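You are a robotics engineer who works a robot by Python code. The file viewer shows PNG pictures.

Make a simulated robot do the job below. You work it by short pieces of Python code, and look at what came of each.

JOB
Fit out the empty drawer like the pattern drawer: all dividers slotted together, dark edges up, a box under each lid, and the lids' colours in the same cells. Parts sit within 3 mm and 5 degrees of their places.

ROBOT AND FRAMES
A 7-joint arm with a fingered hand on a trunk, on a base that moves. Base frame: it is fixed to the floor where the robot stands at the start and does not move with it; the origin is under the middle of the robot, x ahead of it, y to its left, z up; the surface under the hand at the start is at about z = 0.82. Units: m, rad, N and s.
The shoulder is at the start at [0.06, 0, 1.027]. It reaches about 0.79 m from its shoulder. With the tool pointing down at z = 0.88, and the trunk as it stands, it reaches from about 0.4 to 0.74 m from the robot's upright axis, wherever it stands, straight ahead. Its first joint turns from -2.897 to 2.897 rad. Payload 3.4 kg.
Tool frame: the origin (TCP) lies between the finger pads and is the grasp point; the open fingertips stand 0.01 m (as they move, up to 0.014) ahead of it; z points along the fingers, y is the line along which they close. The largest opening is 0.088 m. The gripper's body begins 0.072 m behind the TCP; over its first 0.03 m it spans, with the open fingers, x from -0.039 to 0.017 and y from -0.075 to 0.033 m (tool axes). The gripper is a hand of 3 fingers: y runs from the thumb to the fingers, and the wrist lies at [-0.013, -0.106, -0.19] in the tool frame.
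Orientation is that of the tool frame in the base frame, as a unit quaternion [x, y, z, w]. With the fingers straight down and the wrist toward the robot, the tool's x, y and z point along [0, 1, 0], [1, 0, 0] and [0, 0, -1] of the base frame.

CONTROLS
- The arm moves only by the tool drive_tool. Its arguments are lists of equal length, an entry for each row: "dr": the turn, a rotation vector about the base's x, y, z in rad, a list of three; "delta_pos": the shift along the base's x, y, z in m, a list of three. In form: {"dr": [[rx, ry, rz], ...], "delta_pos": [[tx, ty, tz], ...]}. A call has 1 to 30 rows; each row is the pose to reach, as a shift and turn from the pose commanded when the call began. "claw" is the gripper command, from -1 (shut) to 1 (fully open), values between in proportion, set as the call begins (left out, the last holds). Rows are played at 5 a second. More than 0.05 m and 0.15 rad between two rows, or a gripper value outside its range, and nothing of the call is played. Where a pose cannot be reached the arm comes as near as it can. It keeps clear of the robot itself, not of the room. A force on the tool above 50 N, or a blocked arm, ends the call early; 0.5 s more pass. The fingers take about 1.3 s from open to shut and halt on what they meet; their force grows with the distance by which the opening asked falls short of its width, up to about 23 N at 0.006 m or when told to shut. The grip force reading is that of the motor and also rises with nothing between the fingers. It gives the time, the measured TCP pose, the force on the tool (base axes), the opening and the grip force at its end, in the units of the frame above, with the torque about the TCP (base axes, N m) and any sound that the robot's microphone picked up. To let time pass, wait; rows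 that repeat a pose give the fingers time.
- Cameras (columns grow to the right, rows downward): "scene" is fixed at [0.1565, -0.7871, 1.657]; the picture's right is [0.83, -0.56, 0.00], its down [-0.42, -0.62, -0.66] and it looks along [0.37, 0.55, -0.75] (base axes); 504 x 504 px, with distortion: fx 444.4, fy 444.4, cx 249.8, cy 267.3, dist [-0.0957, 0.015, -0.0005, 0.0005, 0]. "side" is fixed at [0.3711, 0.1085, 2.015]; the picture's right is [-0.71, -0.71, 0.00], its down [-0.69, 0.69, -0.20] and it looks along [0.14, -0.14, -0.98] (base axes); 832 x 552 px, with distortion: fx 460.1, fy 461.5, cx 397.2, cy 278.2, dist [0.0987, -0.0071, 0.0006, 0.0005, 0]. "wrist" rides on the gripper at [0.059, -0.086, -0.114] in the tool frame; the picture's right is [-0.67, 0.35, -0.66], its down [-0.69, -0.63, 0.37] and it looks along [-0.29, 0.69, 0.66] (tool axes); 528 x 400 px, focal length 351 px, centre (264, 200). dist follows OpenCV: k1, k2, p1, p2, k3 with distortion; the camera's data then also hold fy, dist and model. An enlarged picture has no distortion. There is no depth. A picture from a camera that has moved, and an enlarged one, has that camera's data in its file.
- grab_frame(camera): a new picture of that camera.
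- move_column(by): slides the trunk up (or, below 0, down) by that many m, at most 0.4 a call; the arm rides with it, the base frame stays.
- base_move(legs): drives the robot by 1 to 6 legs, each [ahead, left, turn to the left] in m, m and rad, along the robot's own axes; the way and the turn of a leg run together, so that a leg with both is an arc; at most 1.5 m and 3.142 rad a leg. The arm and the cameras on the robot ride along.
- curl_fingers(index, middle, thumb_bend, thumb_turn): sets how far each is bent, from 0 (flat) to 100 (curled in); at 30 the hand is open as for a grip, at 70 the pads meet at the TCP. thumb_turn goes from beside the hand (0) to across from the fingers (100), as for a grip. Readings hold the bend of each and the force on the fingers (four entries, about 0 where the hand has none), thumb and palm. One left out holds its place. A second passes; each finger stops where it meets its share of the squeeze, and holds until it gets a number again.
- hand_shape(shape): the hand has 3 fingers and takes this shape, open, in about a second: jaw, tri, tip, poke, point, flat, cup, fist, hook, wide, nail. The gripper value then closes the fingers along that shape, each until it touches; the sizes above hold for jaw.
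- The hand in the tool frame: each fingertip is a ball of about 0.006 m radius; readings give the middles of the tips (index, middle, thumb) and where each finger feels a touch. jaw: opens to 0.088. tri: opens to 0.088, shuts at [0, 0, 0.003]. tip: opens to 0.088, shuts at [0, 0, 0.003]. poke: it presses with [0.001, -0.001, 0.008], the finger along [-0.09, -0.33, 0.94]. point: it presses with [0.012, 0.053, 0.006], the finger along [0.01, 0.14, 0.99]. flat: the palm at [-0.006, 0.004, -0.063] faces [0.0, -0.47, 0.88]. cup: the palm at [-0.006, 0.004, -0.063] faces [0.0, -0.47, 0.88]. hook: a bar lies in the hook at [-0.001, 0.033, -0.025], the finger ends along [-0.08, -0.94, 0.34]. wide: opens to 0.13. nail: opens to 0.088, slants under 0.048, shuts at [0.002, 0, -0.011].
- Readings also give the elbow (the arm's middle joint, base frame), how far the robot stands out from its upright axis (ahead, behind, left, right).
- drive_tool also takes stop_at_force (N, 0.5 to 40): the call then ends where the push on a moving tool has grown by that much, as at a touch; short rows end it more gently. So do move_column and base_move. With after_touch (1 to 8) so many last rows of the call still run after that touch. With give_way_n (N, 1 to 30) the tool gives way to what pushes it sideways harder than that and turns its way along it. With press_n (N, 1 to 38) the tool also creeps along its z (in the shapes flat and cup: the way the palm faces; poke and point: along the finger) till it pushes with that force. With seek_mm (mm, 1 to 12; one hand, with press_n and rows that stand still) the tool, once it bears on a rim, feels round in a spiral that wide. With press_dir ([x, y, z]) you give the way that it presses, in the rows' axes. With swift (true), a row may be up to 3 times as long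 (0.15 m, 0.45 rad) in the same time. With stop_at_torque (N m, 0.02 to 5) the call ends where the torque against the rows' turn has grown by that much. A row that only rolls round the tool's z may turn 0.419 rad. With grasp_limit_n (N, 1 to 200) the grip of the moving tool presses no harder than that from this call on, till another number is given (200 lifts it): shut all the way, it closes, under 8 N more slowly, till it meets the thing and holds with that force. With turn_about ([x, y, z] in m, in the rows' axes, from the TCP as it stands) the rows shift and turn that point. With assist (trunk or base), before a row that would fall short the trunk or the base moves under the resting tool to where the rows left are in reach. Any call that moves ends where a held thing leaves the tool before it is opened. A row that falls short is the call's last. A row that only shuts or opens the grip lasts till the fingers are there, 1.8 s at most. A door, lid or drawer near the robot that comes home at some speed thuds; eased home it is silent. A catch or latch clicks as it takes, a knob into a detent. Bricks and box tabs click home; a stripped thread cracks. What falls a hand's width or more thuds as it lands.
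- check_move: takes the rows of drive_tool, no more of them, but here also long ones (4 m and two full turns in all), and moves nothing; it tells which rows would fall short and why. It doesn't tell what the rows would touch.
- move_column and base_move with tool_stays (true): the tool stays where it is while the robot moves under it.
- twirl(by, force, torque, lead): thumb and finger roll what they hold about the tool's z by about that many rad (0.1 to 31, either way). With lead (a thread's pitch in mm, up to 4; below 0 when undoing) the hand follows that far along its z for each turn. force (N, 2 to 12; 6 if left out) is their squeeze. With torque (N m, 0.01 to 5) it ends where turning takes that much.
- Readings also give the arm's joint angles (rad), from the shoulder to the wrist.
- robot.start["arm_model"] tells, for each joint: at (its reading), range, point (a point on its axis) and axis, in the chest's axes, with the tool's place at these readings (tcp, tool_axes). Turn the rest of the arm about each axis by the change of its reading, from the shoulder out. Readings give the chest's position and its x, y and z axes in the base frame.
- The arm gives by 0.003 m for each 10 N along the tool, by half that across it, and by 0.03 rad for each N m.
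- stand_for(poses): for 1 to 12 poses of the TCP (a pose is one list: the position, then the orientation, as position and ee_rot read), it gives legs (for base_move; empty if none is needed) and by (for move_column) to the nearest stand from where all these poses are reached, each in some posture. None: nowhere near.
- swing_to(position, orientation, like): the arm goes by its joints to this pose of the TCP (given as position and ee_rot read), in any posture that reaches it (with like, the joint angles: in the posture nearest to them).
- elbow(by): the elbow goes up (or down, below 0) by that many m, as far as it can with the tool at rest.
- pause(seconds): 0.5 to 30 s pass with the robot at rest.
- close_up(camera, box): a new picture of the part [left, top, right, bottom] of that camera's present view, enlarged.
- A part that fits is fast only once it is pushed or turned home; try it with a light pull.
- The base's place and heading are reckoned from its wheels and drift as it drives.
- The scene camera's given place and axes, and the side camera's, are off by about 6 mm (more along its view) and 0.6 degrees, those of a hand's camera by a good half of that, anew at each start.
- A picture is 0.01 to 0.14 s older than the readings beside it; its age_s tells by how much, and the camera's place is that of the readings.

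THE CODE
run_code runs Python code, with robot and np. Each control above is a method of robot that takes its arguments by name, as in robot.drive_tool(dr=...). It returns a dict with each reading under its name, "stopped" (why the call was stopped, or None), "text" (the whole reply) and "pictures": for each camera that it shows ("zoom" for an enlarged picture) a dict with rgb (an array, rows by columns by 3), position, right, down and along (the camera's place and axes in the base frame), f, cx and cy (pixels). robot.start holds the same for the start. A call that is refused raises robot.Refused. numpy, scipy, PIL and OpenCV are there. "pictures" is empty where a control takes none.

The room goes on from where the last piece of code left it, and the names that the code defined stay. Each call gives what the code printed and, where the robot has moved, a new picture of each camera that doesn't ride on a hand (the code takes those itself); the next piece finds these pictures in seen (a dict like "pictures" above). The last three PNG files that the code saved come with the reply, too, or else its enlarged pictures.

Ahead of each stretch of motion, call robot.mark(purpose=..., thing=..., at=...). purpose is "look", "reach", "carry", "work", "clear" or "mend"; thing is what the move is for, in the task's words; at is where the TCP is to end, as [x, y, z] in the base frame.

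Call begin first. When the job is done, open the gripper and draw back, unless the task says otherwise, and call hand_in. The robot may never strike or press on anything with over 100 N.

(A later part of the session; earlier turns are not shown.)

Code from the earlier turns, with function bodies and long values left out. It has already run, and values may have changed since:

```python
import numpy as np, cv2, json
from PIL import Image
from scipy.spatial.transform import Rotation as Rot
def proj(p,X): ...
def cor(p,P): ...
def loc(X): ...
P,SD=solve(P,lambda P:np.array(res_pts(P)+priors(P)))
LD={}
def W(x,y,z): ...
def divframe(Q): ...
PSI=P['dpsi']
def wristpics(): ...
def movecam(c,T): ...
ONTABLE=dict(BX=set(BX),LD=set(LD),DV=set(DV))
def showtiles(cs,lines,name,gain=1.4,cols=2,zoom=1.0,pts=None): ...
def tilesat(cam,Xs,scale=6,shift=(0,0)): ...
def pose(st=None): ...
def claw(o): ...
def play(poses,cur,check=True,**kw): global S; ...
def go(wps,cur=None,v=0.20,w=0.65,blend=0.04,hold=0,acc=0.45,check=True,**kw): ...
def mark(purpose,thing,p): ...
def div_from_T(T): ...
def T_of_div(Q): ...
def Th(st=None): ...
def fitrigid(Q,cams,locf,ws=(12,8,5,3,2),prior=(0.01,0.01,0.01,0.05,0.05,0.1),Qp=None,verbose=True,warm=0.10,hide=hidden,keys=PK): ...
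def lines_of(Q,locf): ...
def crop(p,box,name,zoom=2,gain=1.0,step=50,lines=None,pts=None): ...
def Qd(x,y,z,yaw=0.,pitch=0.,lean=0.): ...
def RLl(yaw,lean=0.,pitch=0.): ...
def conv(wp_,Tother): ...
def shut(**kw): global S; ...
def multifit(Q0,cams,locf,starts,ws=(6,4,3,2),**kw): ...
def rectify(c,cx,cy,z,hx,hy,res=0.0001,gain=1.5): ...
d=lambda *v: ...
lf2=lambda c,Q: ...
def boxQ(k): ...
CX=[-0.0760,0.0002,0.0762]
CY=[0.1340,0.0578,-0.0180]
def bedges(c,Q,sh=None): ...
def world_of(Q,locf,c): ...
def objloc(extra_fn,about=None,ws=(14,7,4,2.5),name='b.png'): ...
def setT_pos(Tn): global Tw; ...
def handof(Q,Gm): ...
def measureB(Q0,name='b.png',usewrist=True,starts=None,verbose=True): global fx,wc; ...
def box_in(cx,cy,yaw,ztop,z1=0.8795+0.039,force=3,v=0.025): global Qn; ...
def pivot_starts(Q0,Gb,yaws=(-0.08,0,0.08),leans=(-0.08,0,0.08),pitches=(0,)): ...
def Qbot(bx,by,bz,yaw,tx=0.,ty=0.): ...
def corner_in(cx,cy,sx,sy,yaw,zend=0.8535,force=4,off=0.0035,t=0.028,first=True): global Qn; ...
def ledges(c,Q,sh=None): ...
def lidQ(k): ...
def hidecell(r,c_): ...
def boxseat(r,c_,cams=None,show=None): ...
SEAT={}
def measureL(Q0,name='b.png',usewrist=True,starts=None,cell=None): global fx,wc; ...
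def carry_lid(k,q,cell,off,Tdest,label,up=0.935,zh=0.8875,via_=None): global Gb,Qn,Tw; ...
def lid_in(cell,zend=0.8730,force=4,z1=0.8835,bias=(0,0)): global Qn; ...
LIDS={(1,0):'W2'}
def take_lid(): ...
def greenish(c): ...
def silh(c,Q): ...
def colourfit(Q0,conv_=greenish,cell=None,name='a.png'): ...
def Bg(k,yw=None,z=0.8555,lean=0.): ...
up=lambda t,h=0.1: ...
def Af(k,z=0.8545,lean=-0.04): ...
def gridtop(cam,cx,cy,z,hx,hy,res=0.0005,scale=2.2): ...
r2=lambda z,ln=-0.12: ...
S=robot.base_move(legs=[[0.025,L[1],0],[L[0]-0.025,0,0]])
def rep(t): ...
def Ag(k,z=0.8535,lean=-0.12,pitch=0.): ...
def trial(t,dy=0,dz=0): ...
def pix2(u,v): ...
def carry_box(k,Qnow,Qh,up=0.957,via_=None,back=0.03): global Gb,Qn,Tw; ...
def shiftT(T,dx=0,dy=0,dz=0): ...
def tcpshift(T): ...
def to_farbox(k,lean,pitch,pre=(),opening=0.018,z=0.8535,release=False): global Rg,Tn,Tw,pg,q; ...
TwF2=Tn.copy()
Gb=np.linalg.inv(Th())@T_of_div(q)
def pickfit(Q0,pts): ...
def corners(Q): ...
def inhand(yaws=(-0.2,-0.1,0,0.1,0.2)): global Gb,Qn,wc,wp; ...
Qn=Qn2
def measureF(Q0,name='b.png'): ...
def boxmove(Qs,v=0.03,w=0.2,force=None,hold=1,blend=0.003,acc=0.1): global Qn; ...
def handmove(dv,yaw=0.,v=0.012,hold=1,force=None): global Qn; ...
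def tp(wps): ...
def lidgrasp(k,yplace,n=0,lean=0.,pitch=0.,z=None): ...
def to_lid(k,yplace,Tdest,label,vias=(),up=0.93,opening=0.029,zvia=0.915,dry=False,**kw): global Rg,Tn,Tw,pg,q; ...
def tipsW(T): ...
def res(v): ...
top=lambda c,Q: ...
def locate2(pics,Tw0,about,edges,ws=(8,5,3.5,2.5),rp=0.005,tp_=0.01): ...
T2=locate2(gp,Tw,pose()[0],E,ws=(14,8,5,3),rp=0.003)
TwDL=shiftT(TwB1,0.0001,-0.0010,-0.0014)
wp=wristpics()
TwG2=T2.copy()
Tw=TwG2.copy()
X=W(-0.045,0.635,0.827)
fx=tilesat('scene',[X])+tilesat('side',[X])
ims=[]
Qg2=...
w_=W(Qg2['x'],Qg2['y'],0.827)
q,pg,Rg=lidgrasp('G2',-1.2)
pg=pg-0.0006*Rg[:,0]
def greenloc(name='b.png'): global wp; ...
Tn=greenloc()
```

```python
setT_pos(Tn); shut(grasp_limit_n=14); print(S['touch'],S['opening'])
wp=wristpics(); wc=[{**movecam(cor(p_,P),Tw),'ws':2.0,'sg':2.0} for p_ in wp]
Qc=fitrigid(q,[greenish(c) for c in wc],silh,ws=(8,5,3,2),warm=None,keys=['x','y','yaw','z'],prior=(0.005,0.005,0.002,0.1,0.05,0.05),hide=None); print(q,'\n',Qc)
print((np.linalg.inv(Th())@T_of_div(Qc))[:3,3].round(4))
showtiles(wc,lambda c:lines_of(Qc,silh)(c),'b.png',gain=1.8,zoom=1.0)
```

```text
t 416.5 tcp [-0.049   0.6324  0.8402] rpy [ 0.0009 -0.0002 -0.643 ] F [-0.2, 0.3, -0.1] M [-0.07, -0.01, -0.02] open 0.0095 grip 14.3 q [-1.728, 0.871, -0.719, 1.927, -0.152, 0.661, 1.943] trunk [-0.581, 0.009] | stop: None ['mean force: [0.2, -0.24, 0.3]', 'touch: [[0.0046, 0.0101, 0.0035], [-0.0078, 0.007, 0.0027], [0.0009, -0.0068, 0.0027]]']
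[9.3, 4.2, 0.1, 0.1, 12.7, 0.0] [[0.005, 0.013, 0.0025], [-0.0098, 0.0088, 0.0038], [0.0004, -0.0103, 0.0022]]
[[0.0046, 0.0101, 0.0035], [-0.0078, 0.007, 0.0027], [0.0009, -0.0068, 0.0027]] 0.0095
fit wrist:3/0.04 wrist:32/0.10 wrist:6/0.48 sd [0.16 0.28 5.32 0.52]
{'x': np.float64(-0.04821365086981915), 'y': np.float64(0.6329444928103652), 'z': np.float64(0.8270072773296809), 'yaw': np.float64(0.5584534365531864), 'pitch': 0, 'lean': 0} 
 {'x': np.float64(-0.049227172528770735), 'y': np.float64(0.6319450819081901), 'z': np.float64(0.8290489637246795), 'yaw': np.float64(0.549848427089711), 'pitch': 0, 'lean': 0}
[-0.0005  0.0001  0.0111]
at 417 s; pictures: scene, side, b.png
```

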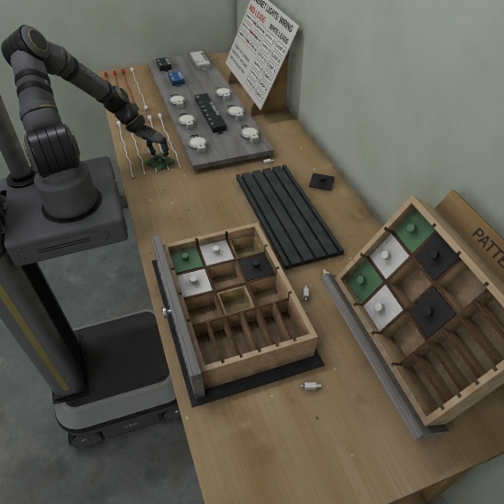

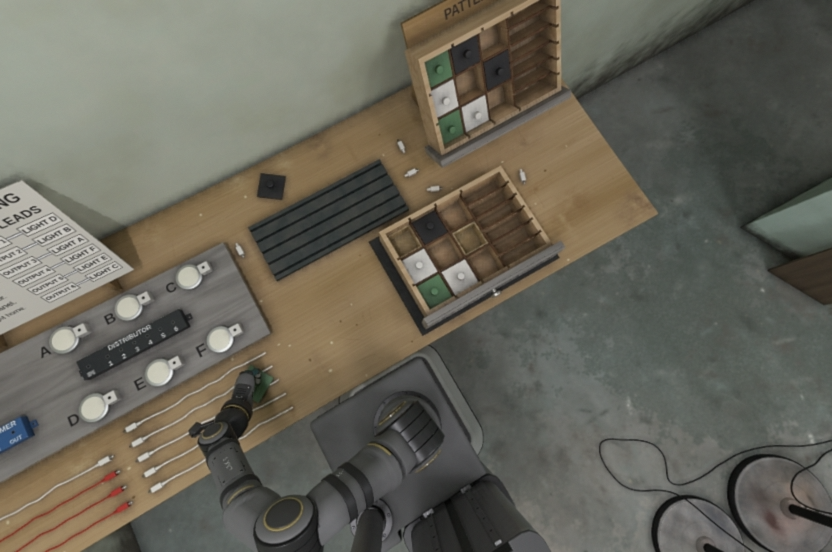

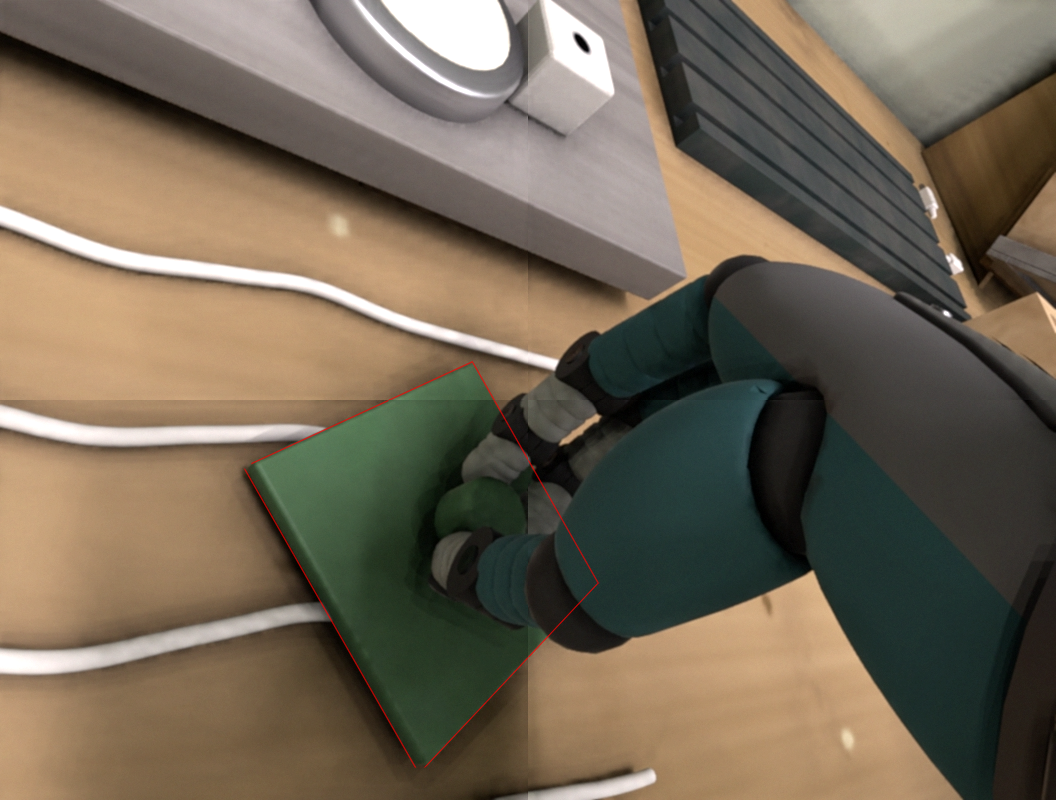

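```python
q={**q,'x':Qc['x'],'y':Qc['y'],'yaw':Qc['yaw'],'z':0.8282}
carry_lid('G2',q,(2,0),(-0.0065,-0.0065),TwDL,'green lid',zh=0.889)
Qc=colourfit(div_from_T(Th()@Gb))
```

```text
G [-0.0005  0.0001  0.012 ]
t 420.8 tcp [0.0675 0.1271 0.9024] rpy [ 0.0033 -0.0023 -1.1928] F [-0.6, 0.6, -0.7] M [-0.03, 0.01, 0.0] open 0.01 grip 13.6 q [-0.347, 0.62, -0.805, 2.072, -0.349, 0.206, 1.26] trunk [-0.581, 0.009] | stop: None ['mean force: [-0.25, 0.02, -0.5]', 'touch: [[0.0028, 0.0096, 0.0035], [-0.0058, 0.0065, 0.0024], [-0.0003, -0.0063, 0.0024]]']
[10.0, 5.9, 0.1, 0.1, 12.8, 0.0] [[0.0028, 0.0096, 0.0035], [-0.0058, 0.0065, 0.0024], [-0.0003, -0.0063, 0.0024]]
locate n 223 med 0.2 inl 0.82 d mm/mrad [-0.78  0.15  0.06 -1.55  1.68  0.6 ]
scores [348, 348, 348, 348, 348, 346, 305, 291, 291, 290, 290, 289, 287, 260, 260]
fit scene:28/0.22 side:11/0.30 wrist:2/0.68 wrist:47/0.07 wrist:5/0.14 sd [0.17 0.11 0.11 4.2  4.95 7.17]
{'x': 0.0704, 'y': 0.1272, 'z': 0.8884, 'pitch': 0.0255, 'lean': 0.0047, 'yaw': -0.0072} corner z [0.8891 0.8874 0.8877 0.8895]
fit scene:26/0.32 side:12/0.21 wrist:3/2.12 wrist:20/0.06 wrist:2/0.63 sd [ 0.14  0.14  0.19  7.89  7.74 13.58]
{'x': 0.0694, 'y': 0.126, 'z': 0.8916, 'pitch': -0.0289, 'lean': 0.0182, 'yaw': -0.0133}
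at 421 s; pictures: scene, side, b.png, a.png
```

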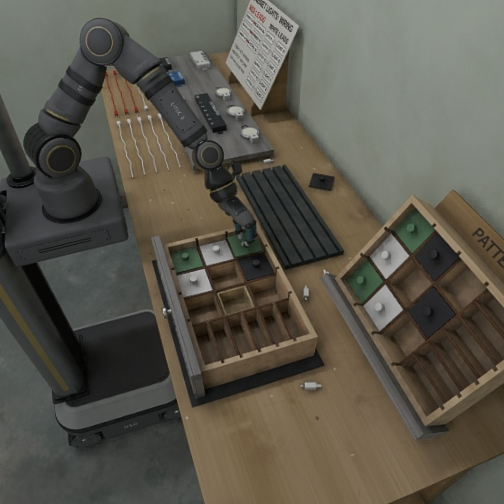

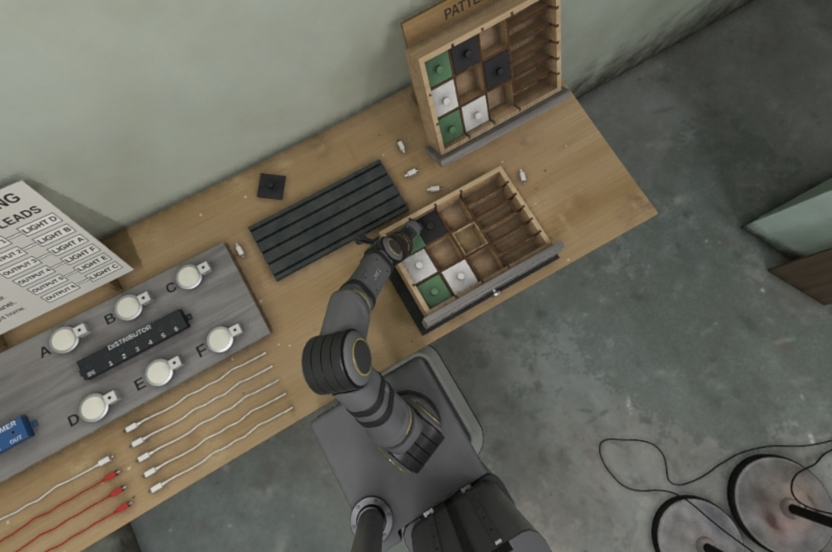

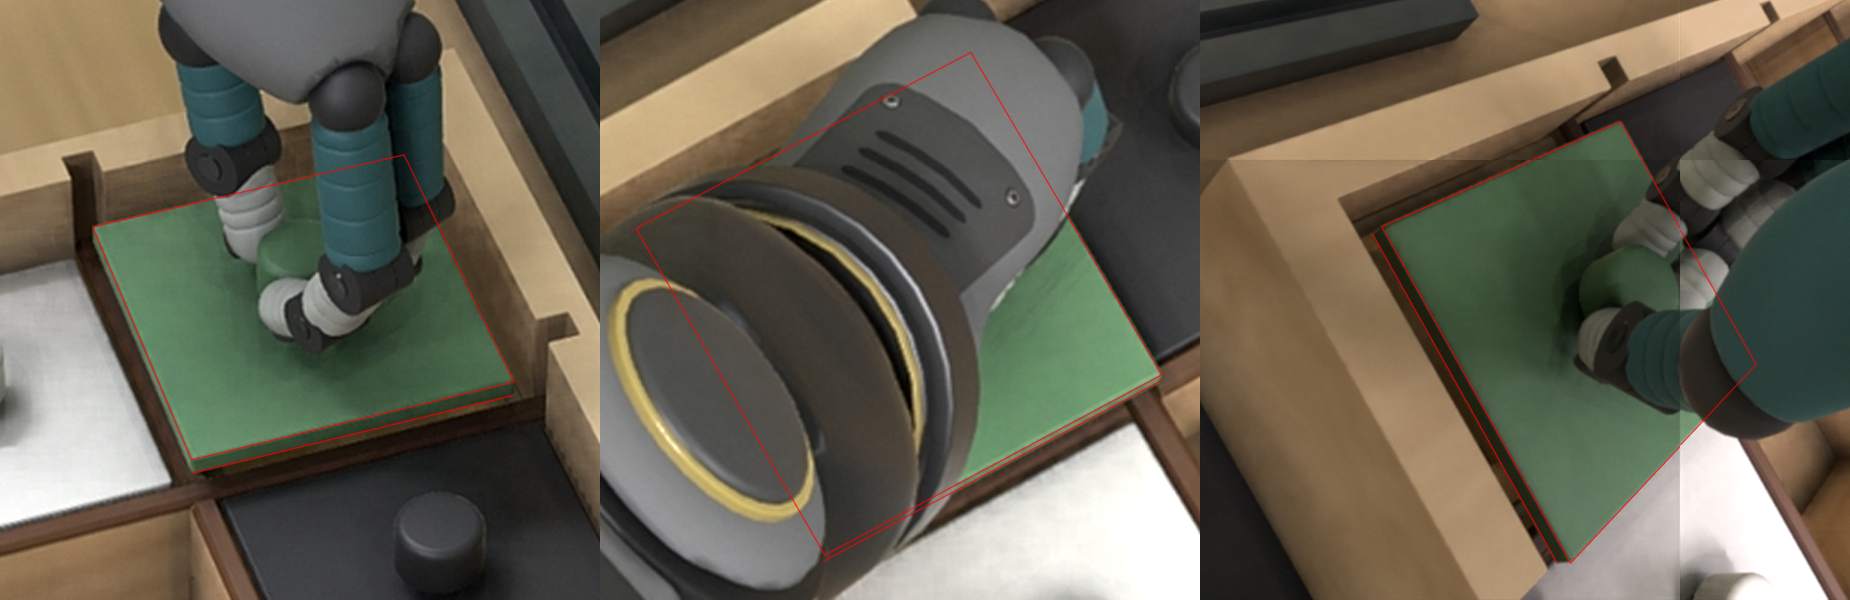

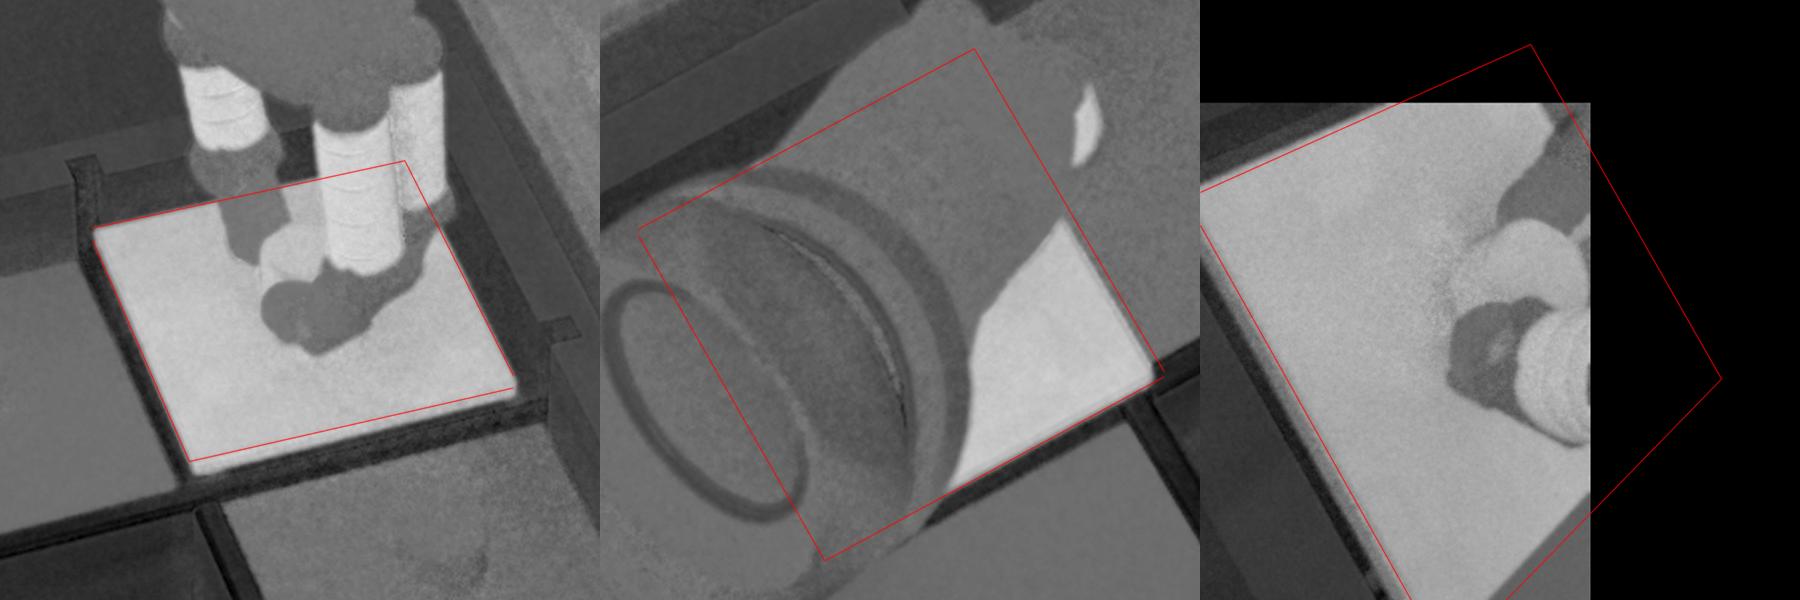

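```python
Qc=colourfit(Qn); print(SEAT[(2,0)])
```

```text
fit scene:25/0.22 side:14/1.22 wrist:2/0.58 wrist:31/0.25 wrist:2/1.20 sd [0.17 0.15 0.15 5.71 7.41 9.44]
{'x': 0.0705, 'y': 0.126, 'z': 0.8884, 'pitch': 0.0788, 'lean': -0.0049, 'yaw': -0.0038}
{'x': np.float64(0.07592839482059148), 'y': np.float64(0.1338048584658753), 'z': np.float64(0.8707558384101268), 'yaw': np.float64(0.004357912993300917), 'pitch': 0, 'lean': 0}
at 421 s; pictures: a.png
```

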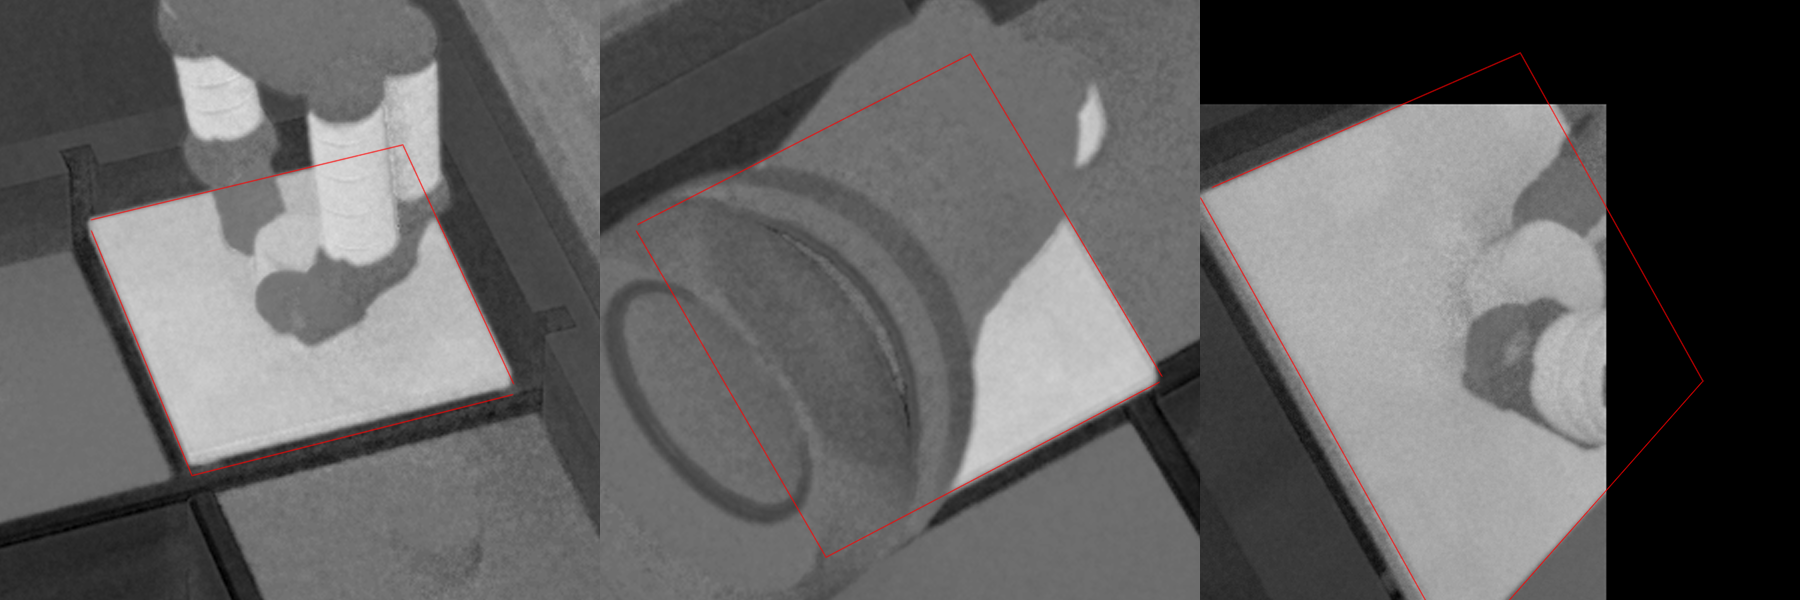

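```python
mark('work','green lid',pose()[0]+d(0.0055,0.0066,-0.014))
lid_in((2,0),zend=0.8728,force=10,bias=(0.0001,0.0001))
X=W(CX[2],CY[0],0.8755); c=tilesat('scene',[X])[0]; u,v=proj(c,X)
crop(c,(u-130,v-100,u+130,v+100),'a.png',zoom=4,gain=2.0,step=0)
```

```text
t 423.6 tcp [0.0766 0.1346 0.8872] rpy [-0.003  -0.0216 -1.189 ] F [-0.2, -0.5, 4.8] M [-0.03, -0.01, -0.06] open 0.0113 grip 14.4 q [-0.398, 0.7, -0.824, 2.063, -0.328, 0.175, 1.314] trunk [-0.581, 0.009] | stop: None ['touch: [[0.0038, 0.0098, 0.0031], [-0.006, 0.0074, 0.0026], [0.0, -0.0055, 0.0017]]']
locate n 209 med 0.4 inl 0.77 d mm/mrad [-0.22  0.07 -0.41 -2.76 -4.9  -0.43]
scores [300, 300, 299, 299, 299, 299, 299, 299, 298, 270]
fit scene:14/0.22 side:11/0.20 wrist:2/0.30 wrist:9/0.07 wrist:4/0.47 sd [ 0.17  0.34  0.36 11.04 16.82 14.43]
{'x': 0.0762, 'y': 0.1335, 'z': 0.8747, 'yaw': -0.0036, 'pitch': 0.028, 'lean': -0.0046} corner z [0.8758 0.8739 0.8736 0.8755]
off box mm 0.28 -0.29
at 424 s; pictures: scene, side, b.png, a.png
```

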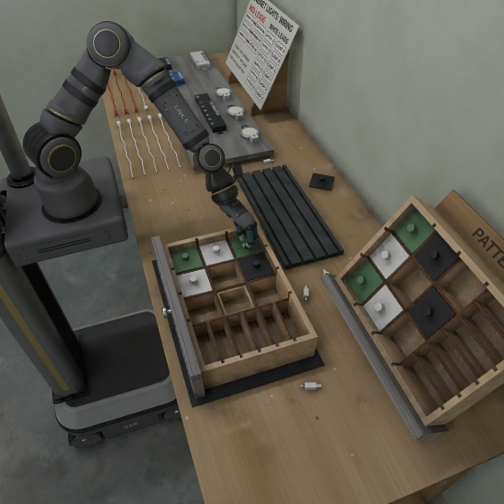

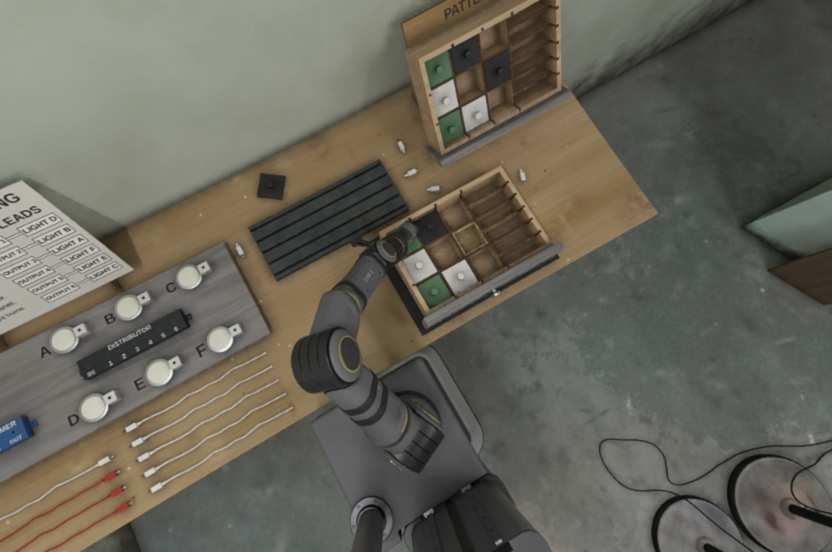

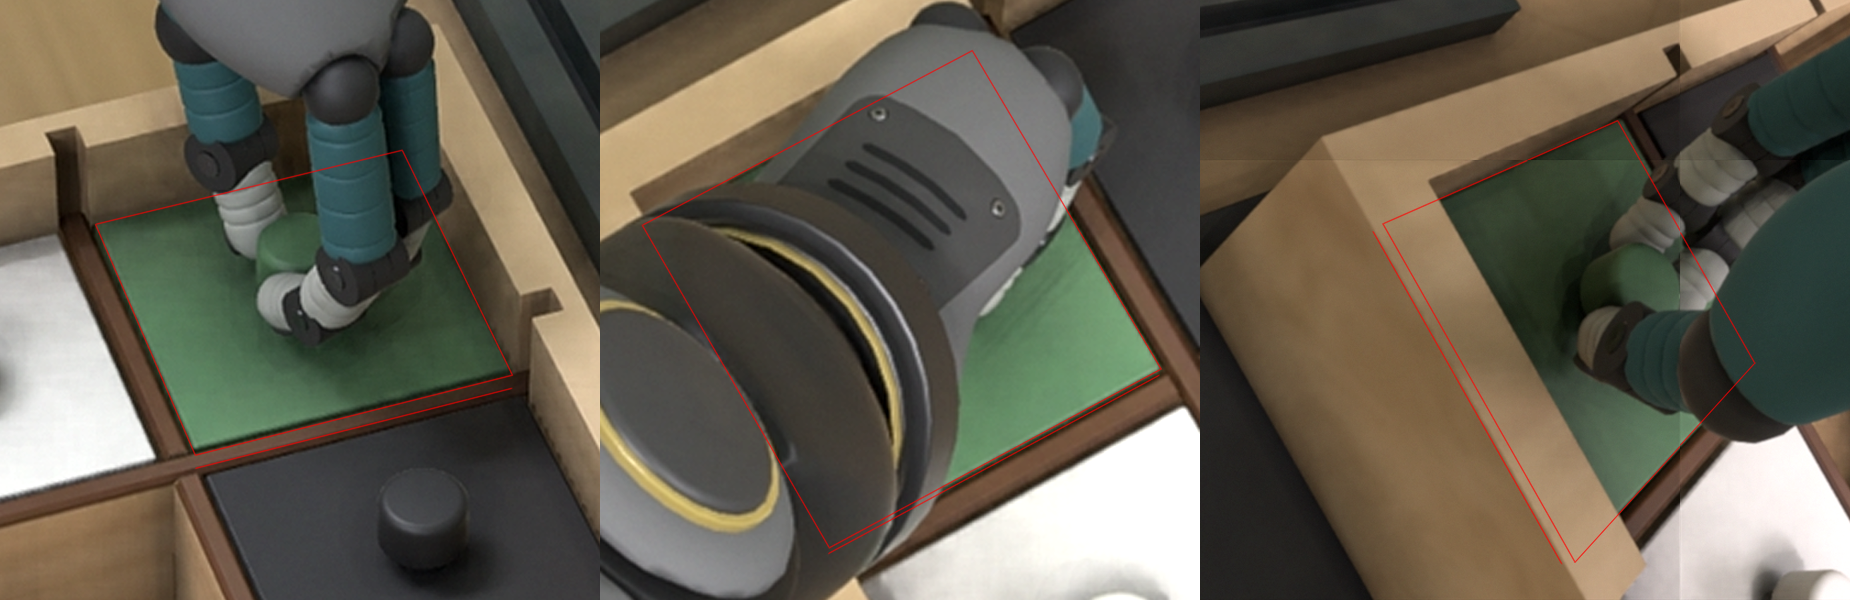

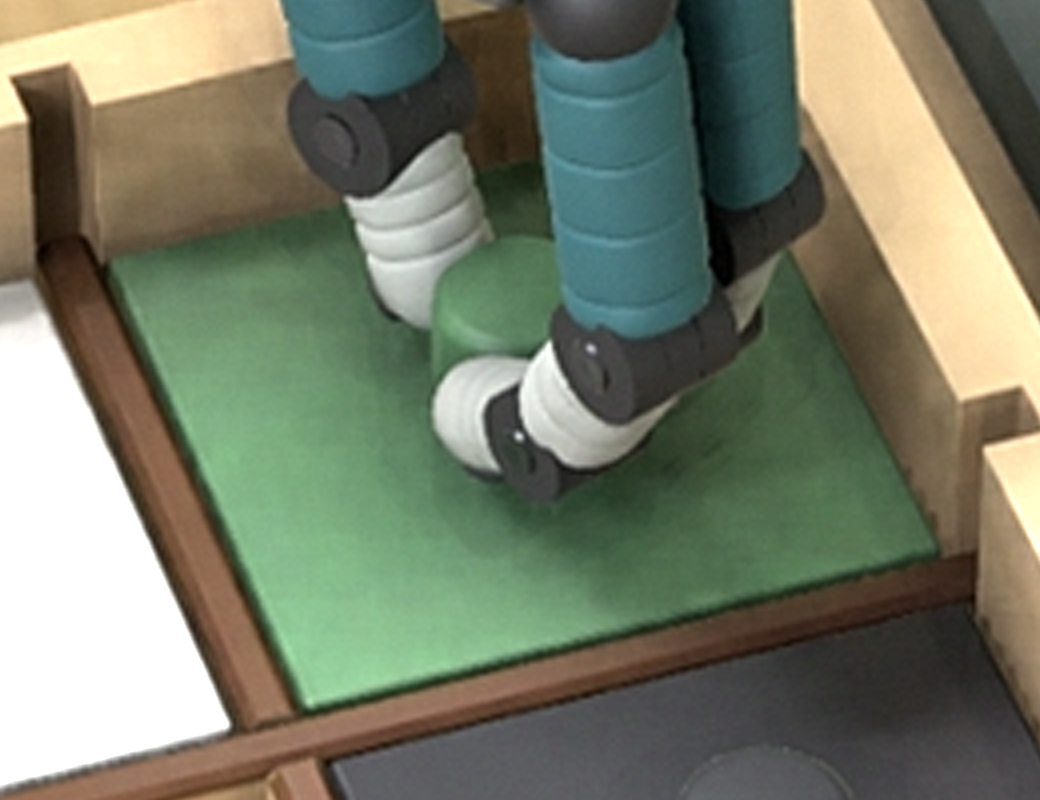

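```python
LIDS[(2,0)]='G2'
qb=lidQ('B2'); X=divframe(qb)[0]; fx=tilesat('scene',[X])+tilesat('side',[X])
Qb2=fitrigid(qb,fx,silh,ws=(5,3,2),warm=None,keys=['x','y','yaw'],prior=(0.005,0.005,0.004,0.1,0.05,0.05),hide=None); print(qb,Qb2)
ims=[]
for c_ in fx:
    u,v=proj(c_,X); crop(c_,(u-150,v-150,u+150,v+150),'a.png',zoom=2.5,gain=2,step=0,lines=lines_of(Qb2,silh)(c_)); ims.append(np.array(Image.open('a.png')))
Image.fromarray(np.hstack([i[:748,:748] for i in ims])).save('a.png')
for lean in (-0.16,-0.18,-0.2):
  for yp,n in ((-1.02,1),(0.55,0)):
    w1=to_lid('B2',yp,TwF2,'black lid',dry=True,zvia=0.925,n=n,lean=lean,z=0.8402)
    g_=conv((pg,Rg),TwF2)
    print(lean,yp,tp(w1+[g_,(g_[0]+d(-0.01,0,0.1),g_[1]),(W(CX[1],CY[2],0.935),RLl(yp,lean,0)),(W(CX[1],CY[2],0.887),RLl(yp,lean,0))]))
```

```text
fit scene:20/0.61 side:28/0.36 sd [0.21 0.24 9.13]
{'x': np.float64(0.39839552032346764), 'y': np.float64(0.3643398423907931), 'z': np.float64(0.8274259516412206), 'yaw': np.float64(0.9508765051439706), 'pitch': 0, 'lean': 0} {'x': np.float64(0.39936007118128397), 'y': np.float64(0.3643545558466512), 'z': np.float64(0.8274259516412206), 'yaw': np.float64(0.9506476773409299), 'pitch': 0, 'lean': 0}
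18 every row is in reach
fingertips at the last pose, as now bent (base frame): [[0.97, -0.008, 0.861], [0.962, -0.019, 0.86], [0.947, -0.005, 0.858]]
-0.16 -1.02 ok
18 every row is in reach
fingertips at the last pose, as now bent (base frame): [[0.97, -0.008, 0.861], [0.962, -0.019, 0.86], [0.947, -0.005, 0.858]]
-0.16 0.55 ok
18 every row is in reach
fingertips at the last pose, as now bent (base frame): [[0.97, -0.008, 0.861], [0.962, -0.019, 0.86], [0.947, -0.005, 0.858]]
-0.18 -1.02 ok
18 every row is in reach
fingertips at the last pose, as now bent (base frame): [[0.97, -0.008, 0.861], [0.962, -0.019, 0.86], [0.947, -0.005, 0.858]]
-0.18 0.55 ok
18 every row is in reach
fingertips at the last pose, as now bent (base frame): [[0.97, -0.008, 0.861], [0.962, -0.019, 0.861], [0.947, -0.005, 0.858]]
-0.2 -1.02 ok
18 every row is in reach
fingertips at the last pose, as now bent (base frame): [[0.97, -0.008, 0.861], [0.962, -0.019, 0.861], [0.947, -0.005, 0.858]]
-0.2 0.55 ok
at 424 s; pictures: scene, side, a.png
```

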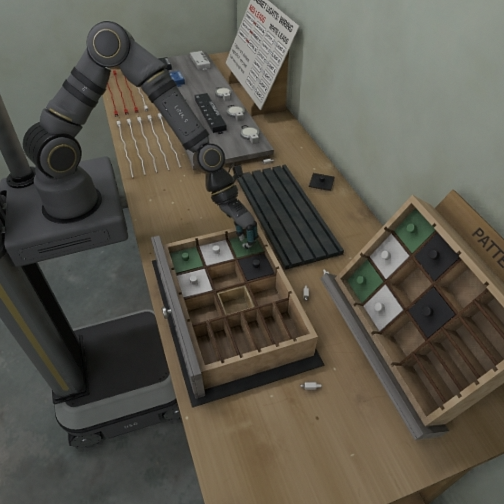

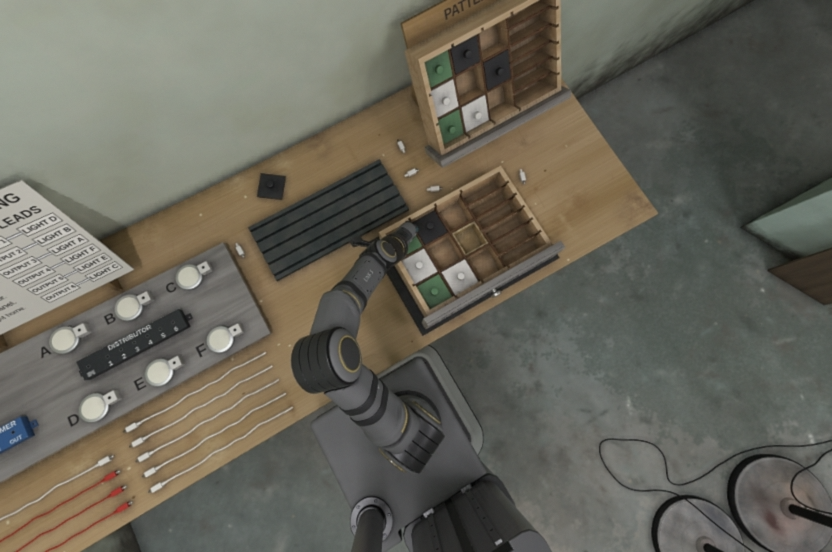

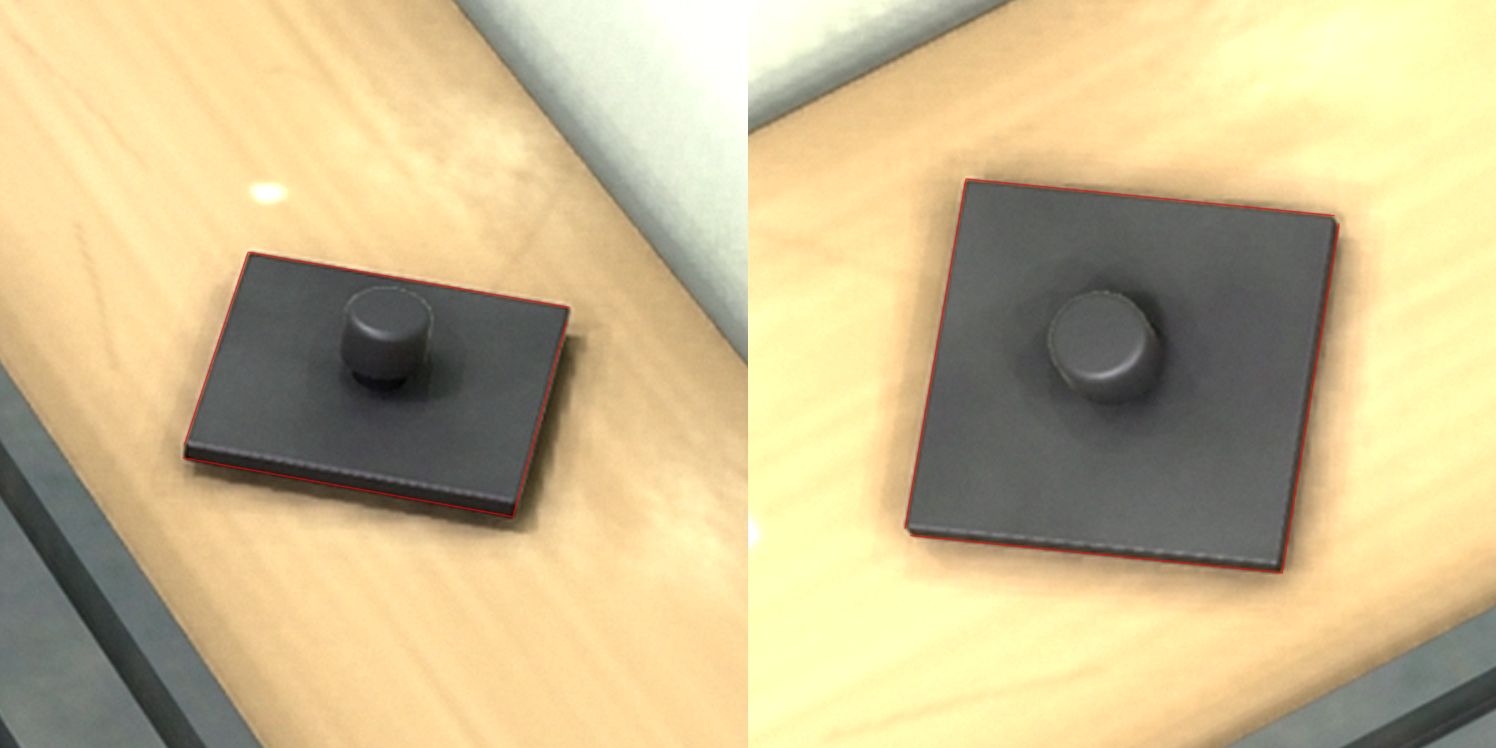

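```python
w_=W(Qb2['x'],Qb2['y'],0.827); LD['B2'].update(x=w_[0],y=w_[1],a=Qb2['yaw']+PSI,h=0.0341)
c_=fx[0]; X=divframe(qb)[0]; u,v=proj(c_,X)
for hh in (0.014,0.016,0.018,0.02): print(hh,((proj(c_,divframe(Qb2)[0]+[0,0,hh])-[u-150,v-150])*2.5).round(0))
to_lid('B2',-1.02,TwF2,'black lid',zvia=0.925,n=1,lean=-0.18,z=0.8405,opening=0.028)
def blackloc(name='b.png',T0=None,ws=(10,6,4,2.5)):
    global wp
    wp=wristpics(); T0=Tw if T0 is None else T0; c=movecam(cor(wp[0],P),T0); E=world_of(q,silh,c)
    T=locate2(wp,T0,pose()[0],E,ws=ws,rp=0.004); print(tcpshift(T))
    showtiles([movecam(cor(p_,P),T) for p_ in wp],[e[:2] for e in E],name,gain=2.0,zoom=1.2)
    p=T[:3,:3]@np.array(S['position'])+T[:3,3]; R=T[:3,:3]@Rot.from_quat(S['ee_rot']).as_matrix()
    print('knob (at 11 mm) in tool',(R.T@(divframe(q)[0]+[0,0,0.011]-p)).round(4),'tips z over lid',[round((p+R@np.array(t))[2]-q['z'],4) for t in S['fingertips']],S['opening']); return T
Tn=blackloc()
```

```text
0.014 [387. 319.]
0.016 [389. 311.]
0.018 [390. 303.]
0.02 [391. 295.]
18 every row is in reach
fingertips at the last pose, as now bent (base frame): [[0.971, -0.008, 0.861], [0.963, -0.02, 0.861], [0.948, -0.005, 0.858]]
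t 428.0 tcp [0.4001 0.3629 0.8595] rpy [-0.0041 -0.1773 -0.0626] F [0.2, 0.2, 0.7] M [0.02, 0.03, 0.01] open 0.028 grip 0.1 q [0.012, 1.555, 0.195, 0.283, -0.377, 0.492, 0.229] trunk [-0.581, 0.009] | stop: None []
locate n 60 med 0.07 inl 1.0 d mm/mrad [-0.35  0.46  0.5  -1.05 -4.77 -1.86]
[-0.46  0.35  0.5 ]
locate2 n 46 med 0.09 inl 1.0 d mm/mrad [ 0.08  0.15  0.14  1.18  0.86 -0.53]
[0.04 0.16 0.14]
knob (at 11 mm) in tool [-0.0014 -0.004   0.022 ] tips z over lid [np.float64(0.0335), np.float64(0.0338), np.float64(0.0279)] 0.028
at 428 s; pictures: scene, side, b.png
```

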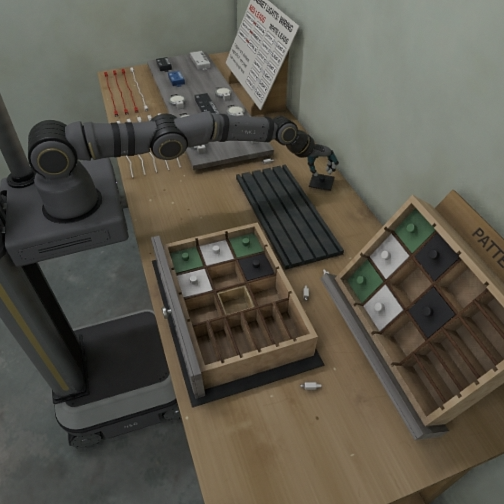

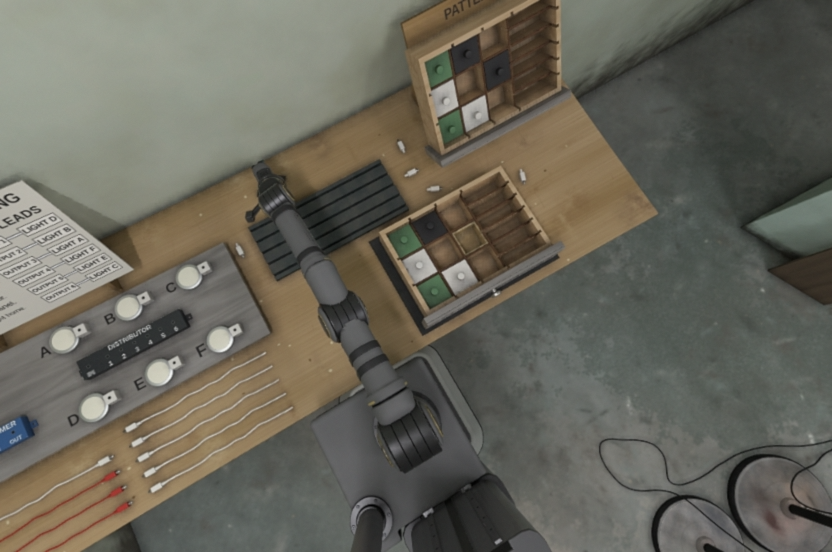

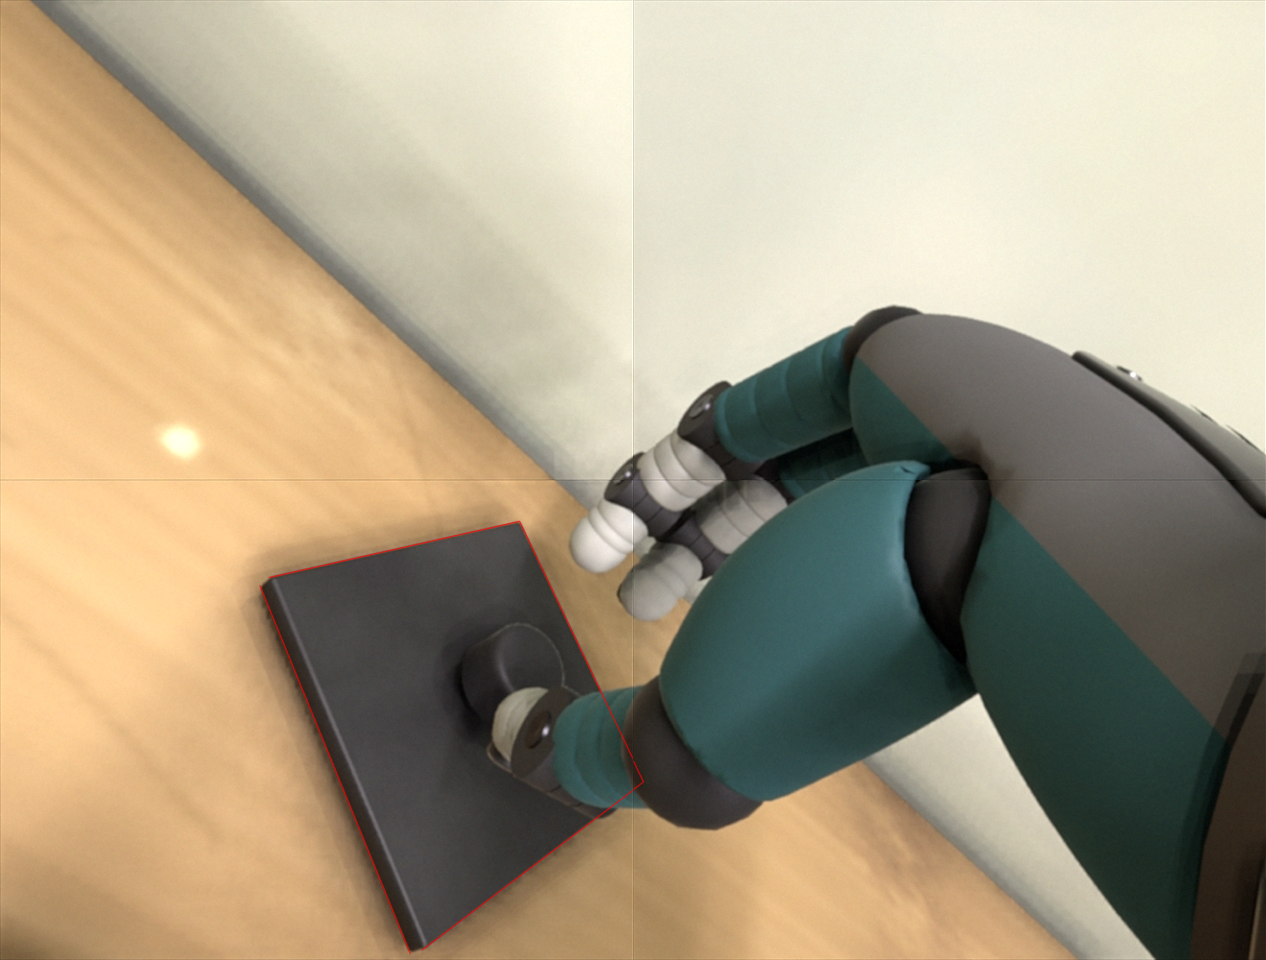

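```python
setT_pos(Tn); ax=divframe(q)[0]; off_=Rg@np.array([-0.0008,0.0,0.0028]); pg=np.r_[(ax-off_)[:2],0.8397]; print(loc(pg),loc(pose()[0]))
go([(pg,Rg)],v=0.05,acc=0.2)
Tn=blackloc(ws=(6,4,2.5))
```

```text
[0.3989 0.3652 0.8397] [0.3995 0.3658 0.8608]
t 431.0 tcp [0.3975 0.3645 0.8412] rpy [ 0.0001 -0.1879 -0.0727] F [-0.6, 0.8, 1.9] M [0.02, 0.03, -0.02] open 0.0281 grip 0.0 q [0.007, 1.614, 0.176, 0.241, -0.363, 0.464, 0.237] trunk [-0.581, 0.009] | stop: None ['touch: [-, -, [0.0032, -0.0224, 0.0105]]']
locate2 n 42 med 0.24 inl 0.93 d mm/mrad [ 0.73 -0.52 -0.19 14.66  9.26  2.04]
[ 0.84 -0.3  -0.19]
knob (at 11 mm) in tool [0.0002 0.0006 0.0027] tips z over lid [np.float64(0.0137), np.float64(0.0139), np.float64(0.0082)] 0.0281
at 431 s; pictures: scene, side, b.png
```

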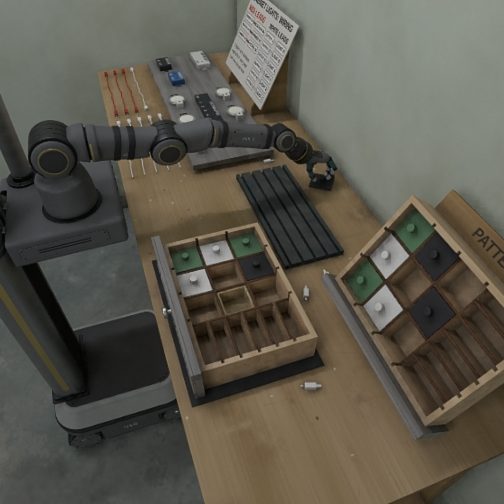

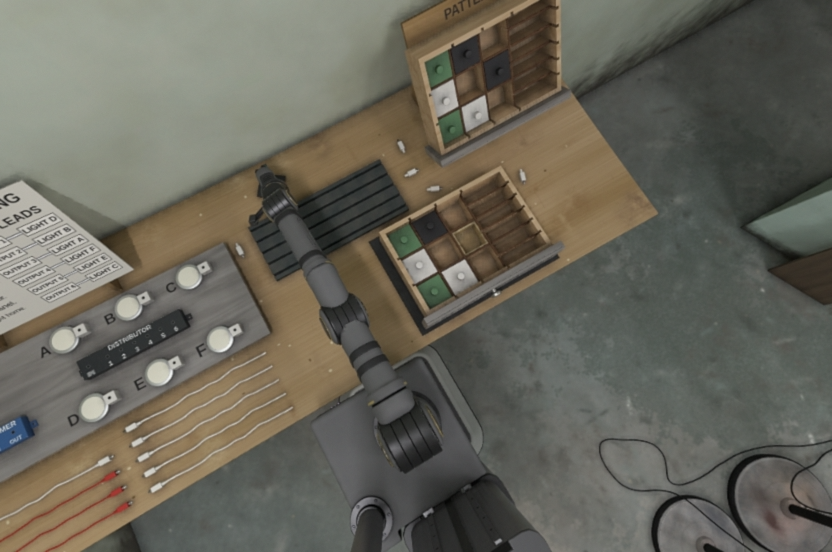

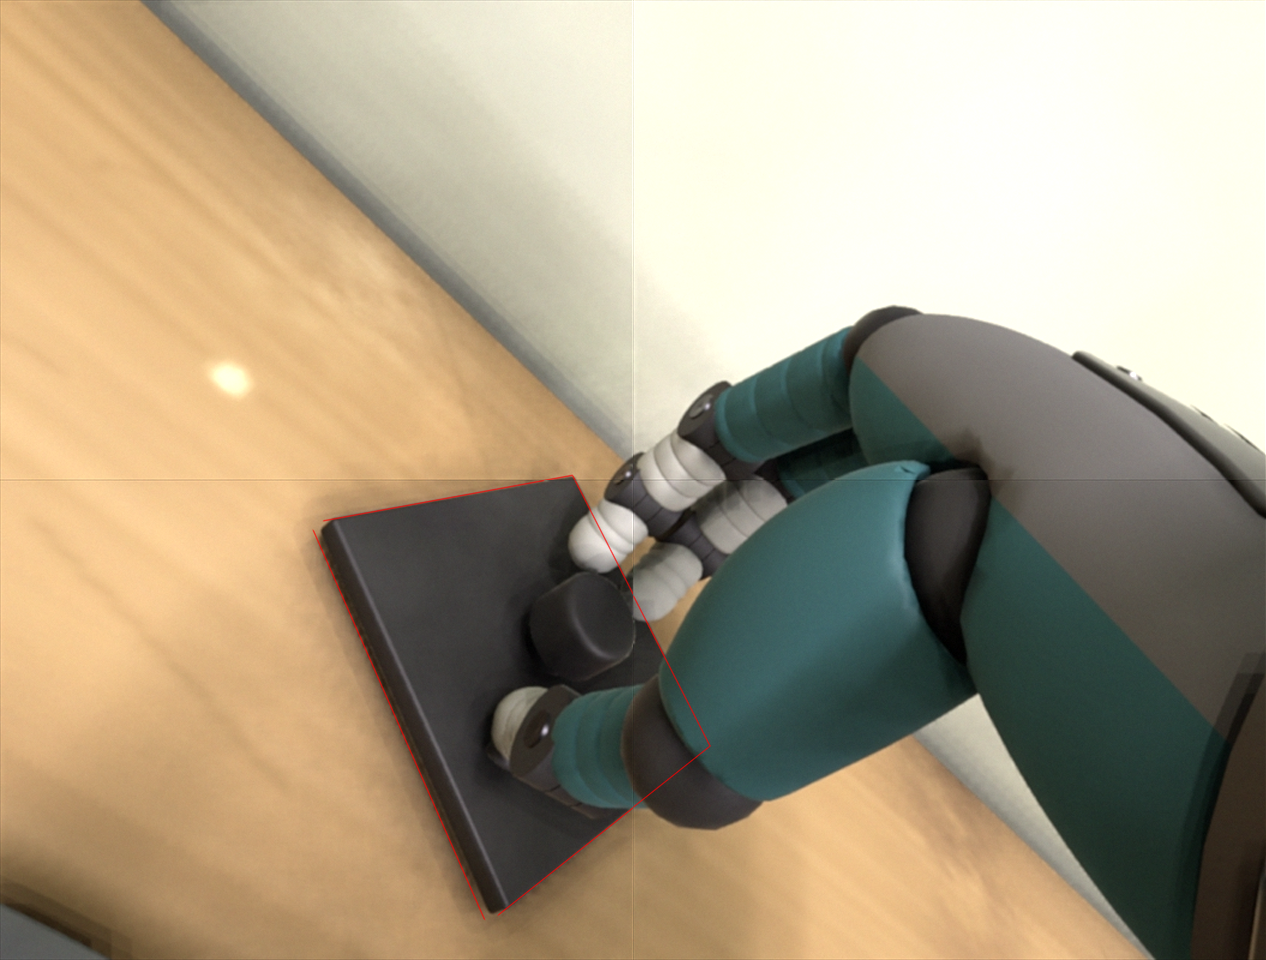

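```python
p,R=pose(); tgt=(p+d(0.0006,0.0005,-0.0011),R)
play([((p+tgt[0])/2,R),tgt],(p,R),claw=claw(0.020)); print(S.get('touch'))
shut(grasp_limit_n=14); print(S.get('touch'),S['opening'])
wp=wristpics(); wc=[{**movecam(cor(p_,P),Tw),'ws':2.0,'sg':2.0} for p_ in wp]
X=divframe(q)[0]; fx=tilesat('scene',[X])+tilesat('side',[X])
Qc=multifit(q,wc,ledges,[dict(x=a,y=b,lean=c_) for a in (-0.002,0,0.002) for b in (-0.002,0,0.002) for c_ in (0,-0.08)],ws=(5,3,2),warm=None,prior=(0.005,0.005,0.003,0.1,0.05,0.1),hide=None); print(q,'\n',Qc)
print((np.linalg.inv(Th())@T_of_div(Qc))[:3,3].round(4))
showtiles(wc,lambda c:lines_of(Qc,ledges)(c),'b.png',gain=2.0,zoom=1.2)
u,v=proj(fx[0],X); crop(fx[0],(u-110,v-110,u+110,v+70),'a.png',zoom=5,gain=2.4,step=0)
```

```text
Traceback (most recent call last):
  File "code231", line 2, in <module>
    play([((p+tgt[0])/2,R),tgt],(p,R),claw=claw(0.020)); print(S.get('touch'))
    ~~~~^^^^^^^^^^^^^^^^^^^^^^^^^^^^^^^^^^^^^^^^^^^^^^^
  File "code20", line 44, in play
    if not c.startswith('every'): raise RuntimeError(c)
                                  ^^^^^^^^^^^^^^^^^^^^^
RuntimeError: would fall short: row 2 (row 2: the arm is stretched; short by 0.003 m and 0.0 rad; the last pose is in reach with the trunk moved by -0.05 m; with assist the robot looks for a place from which the rows are in reach)
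fingertips at the last pose, as now bent (base frame): [[0.978, -0.01, 0.84], [0.973, -0.023, 0.84], [0.938, -0.001, 0.834]]
at 431 s; pictures: scene, side
```

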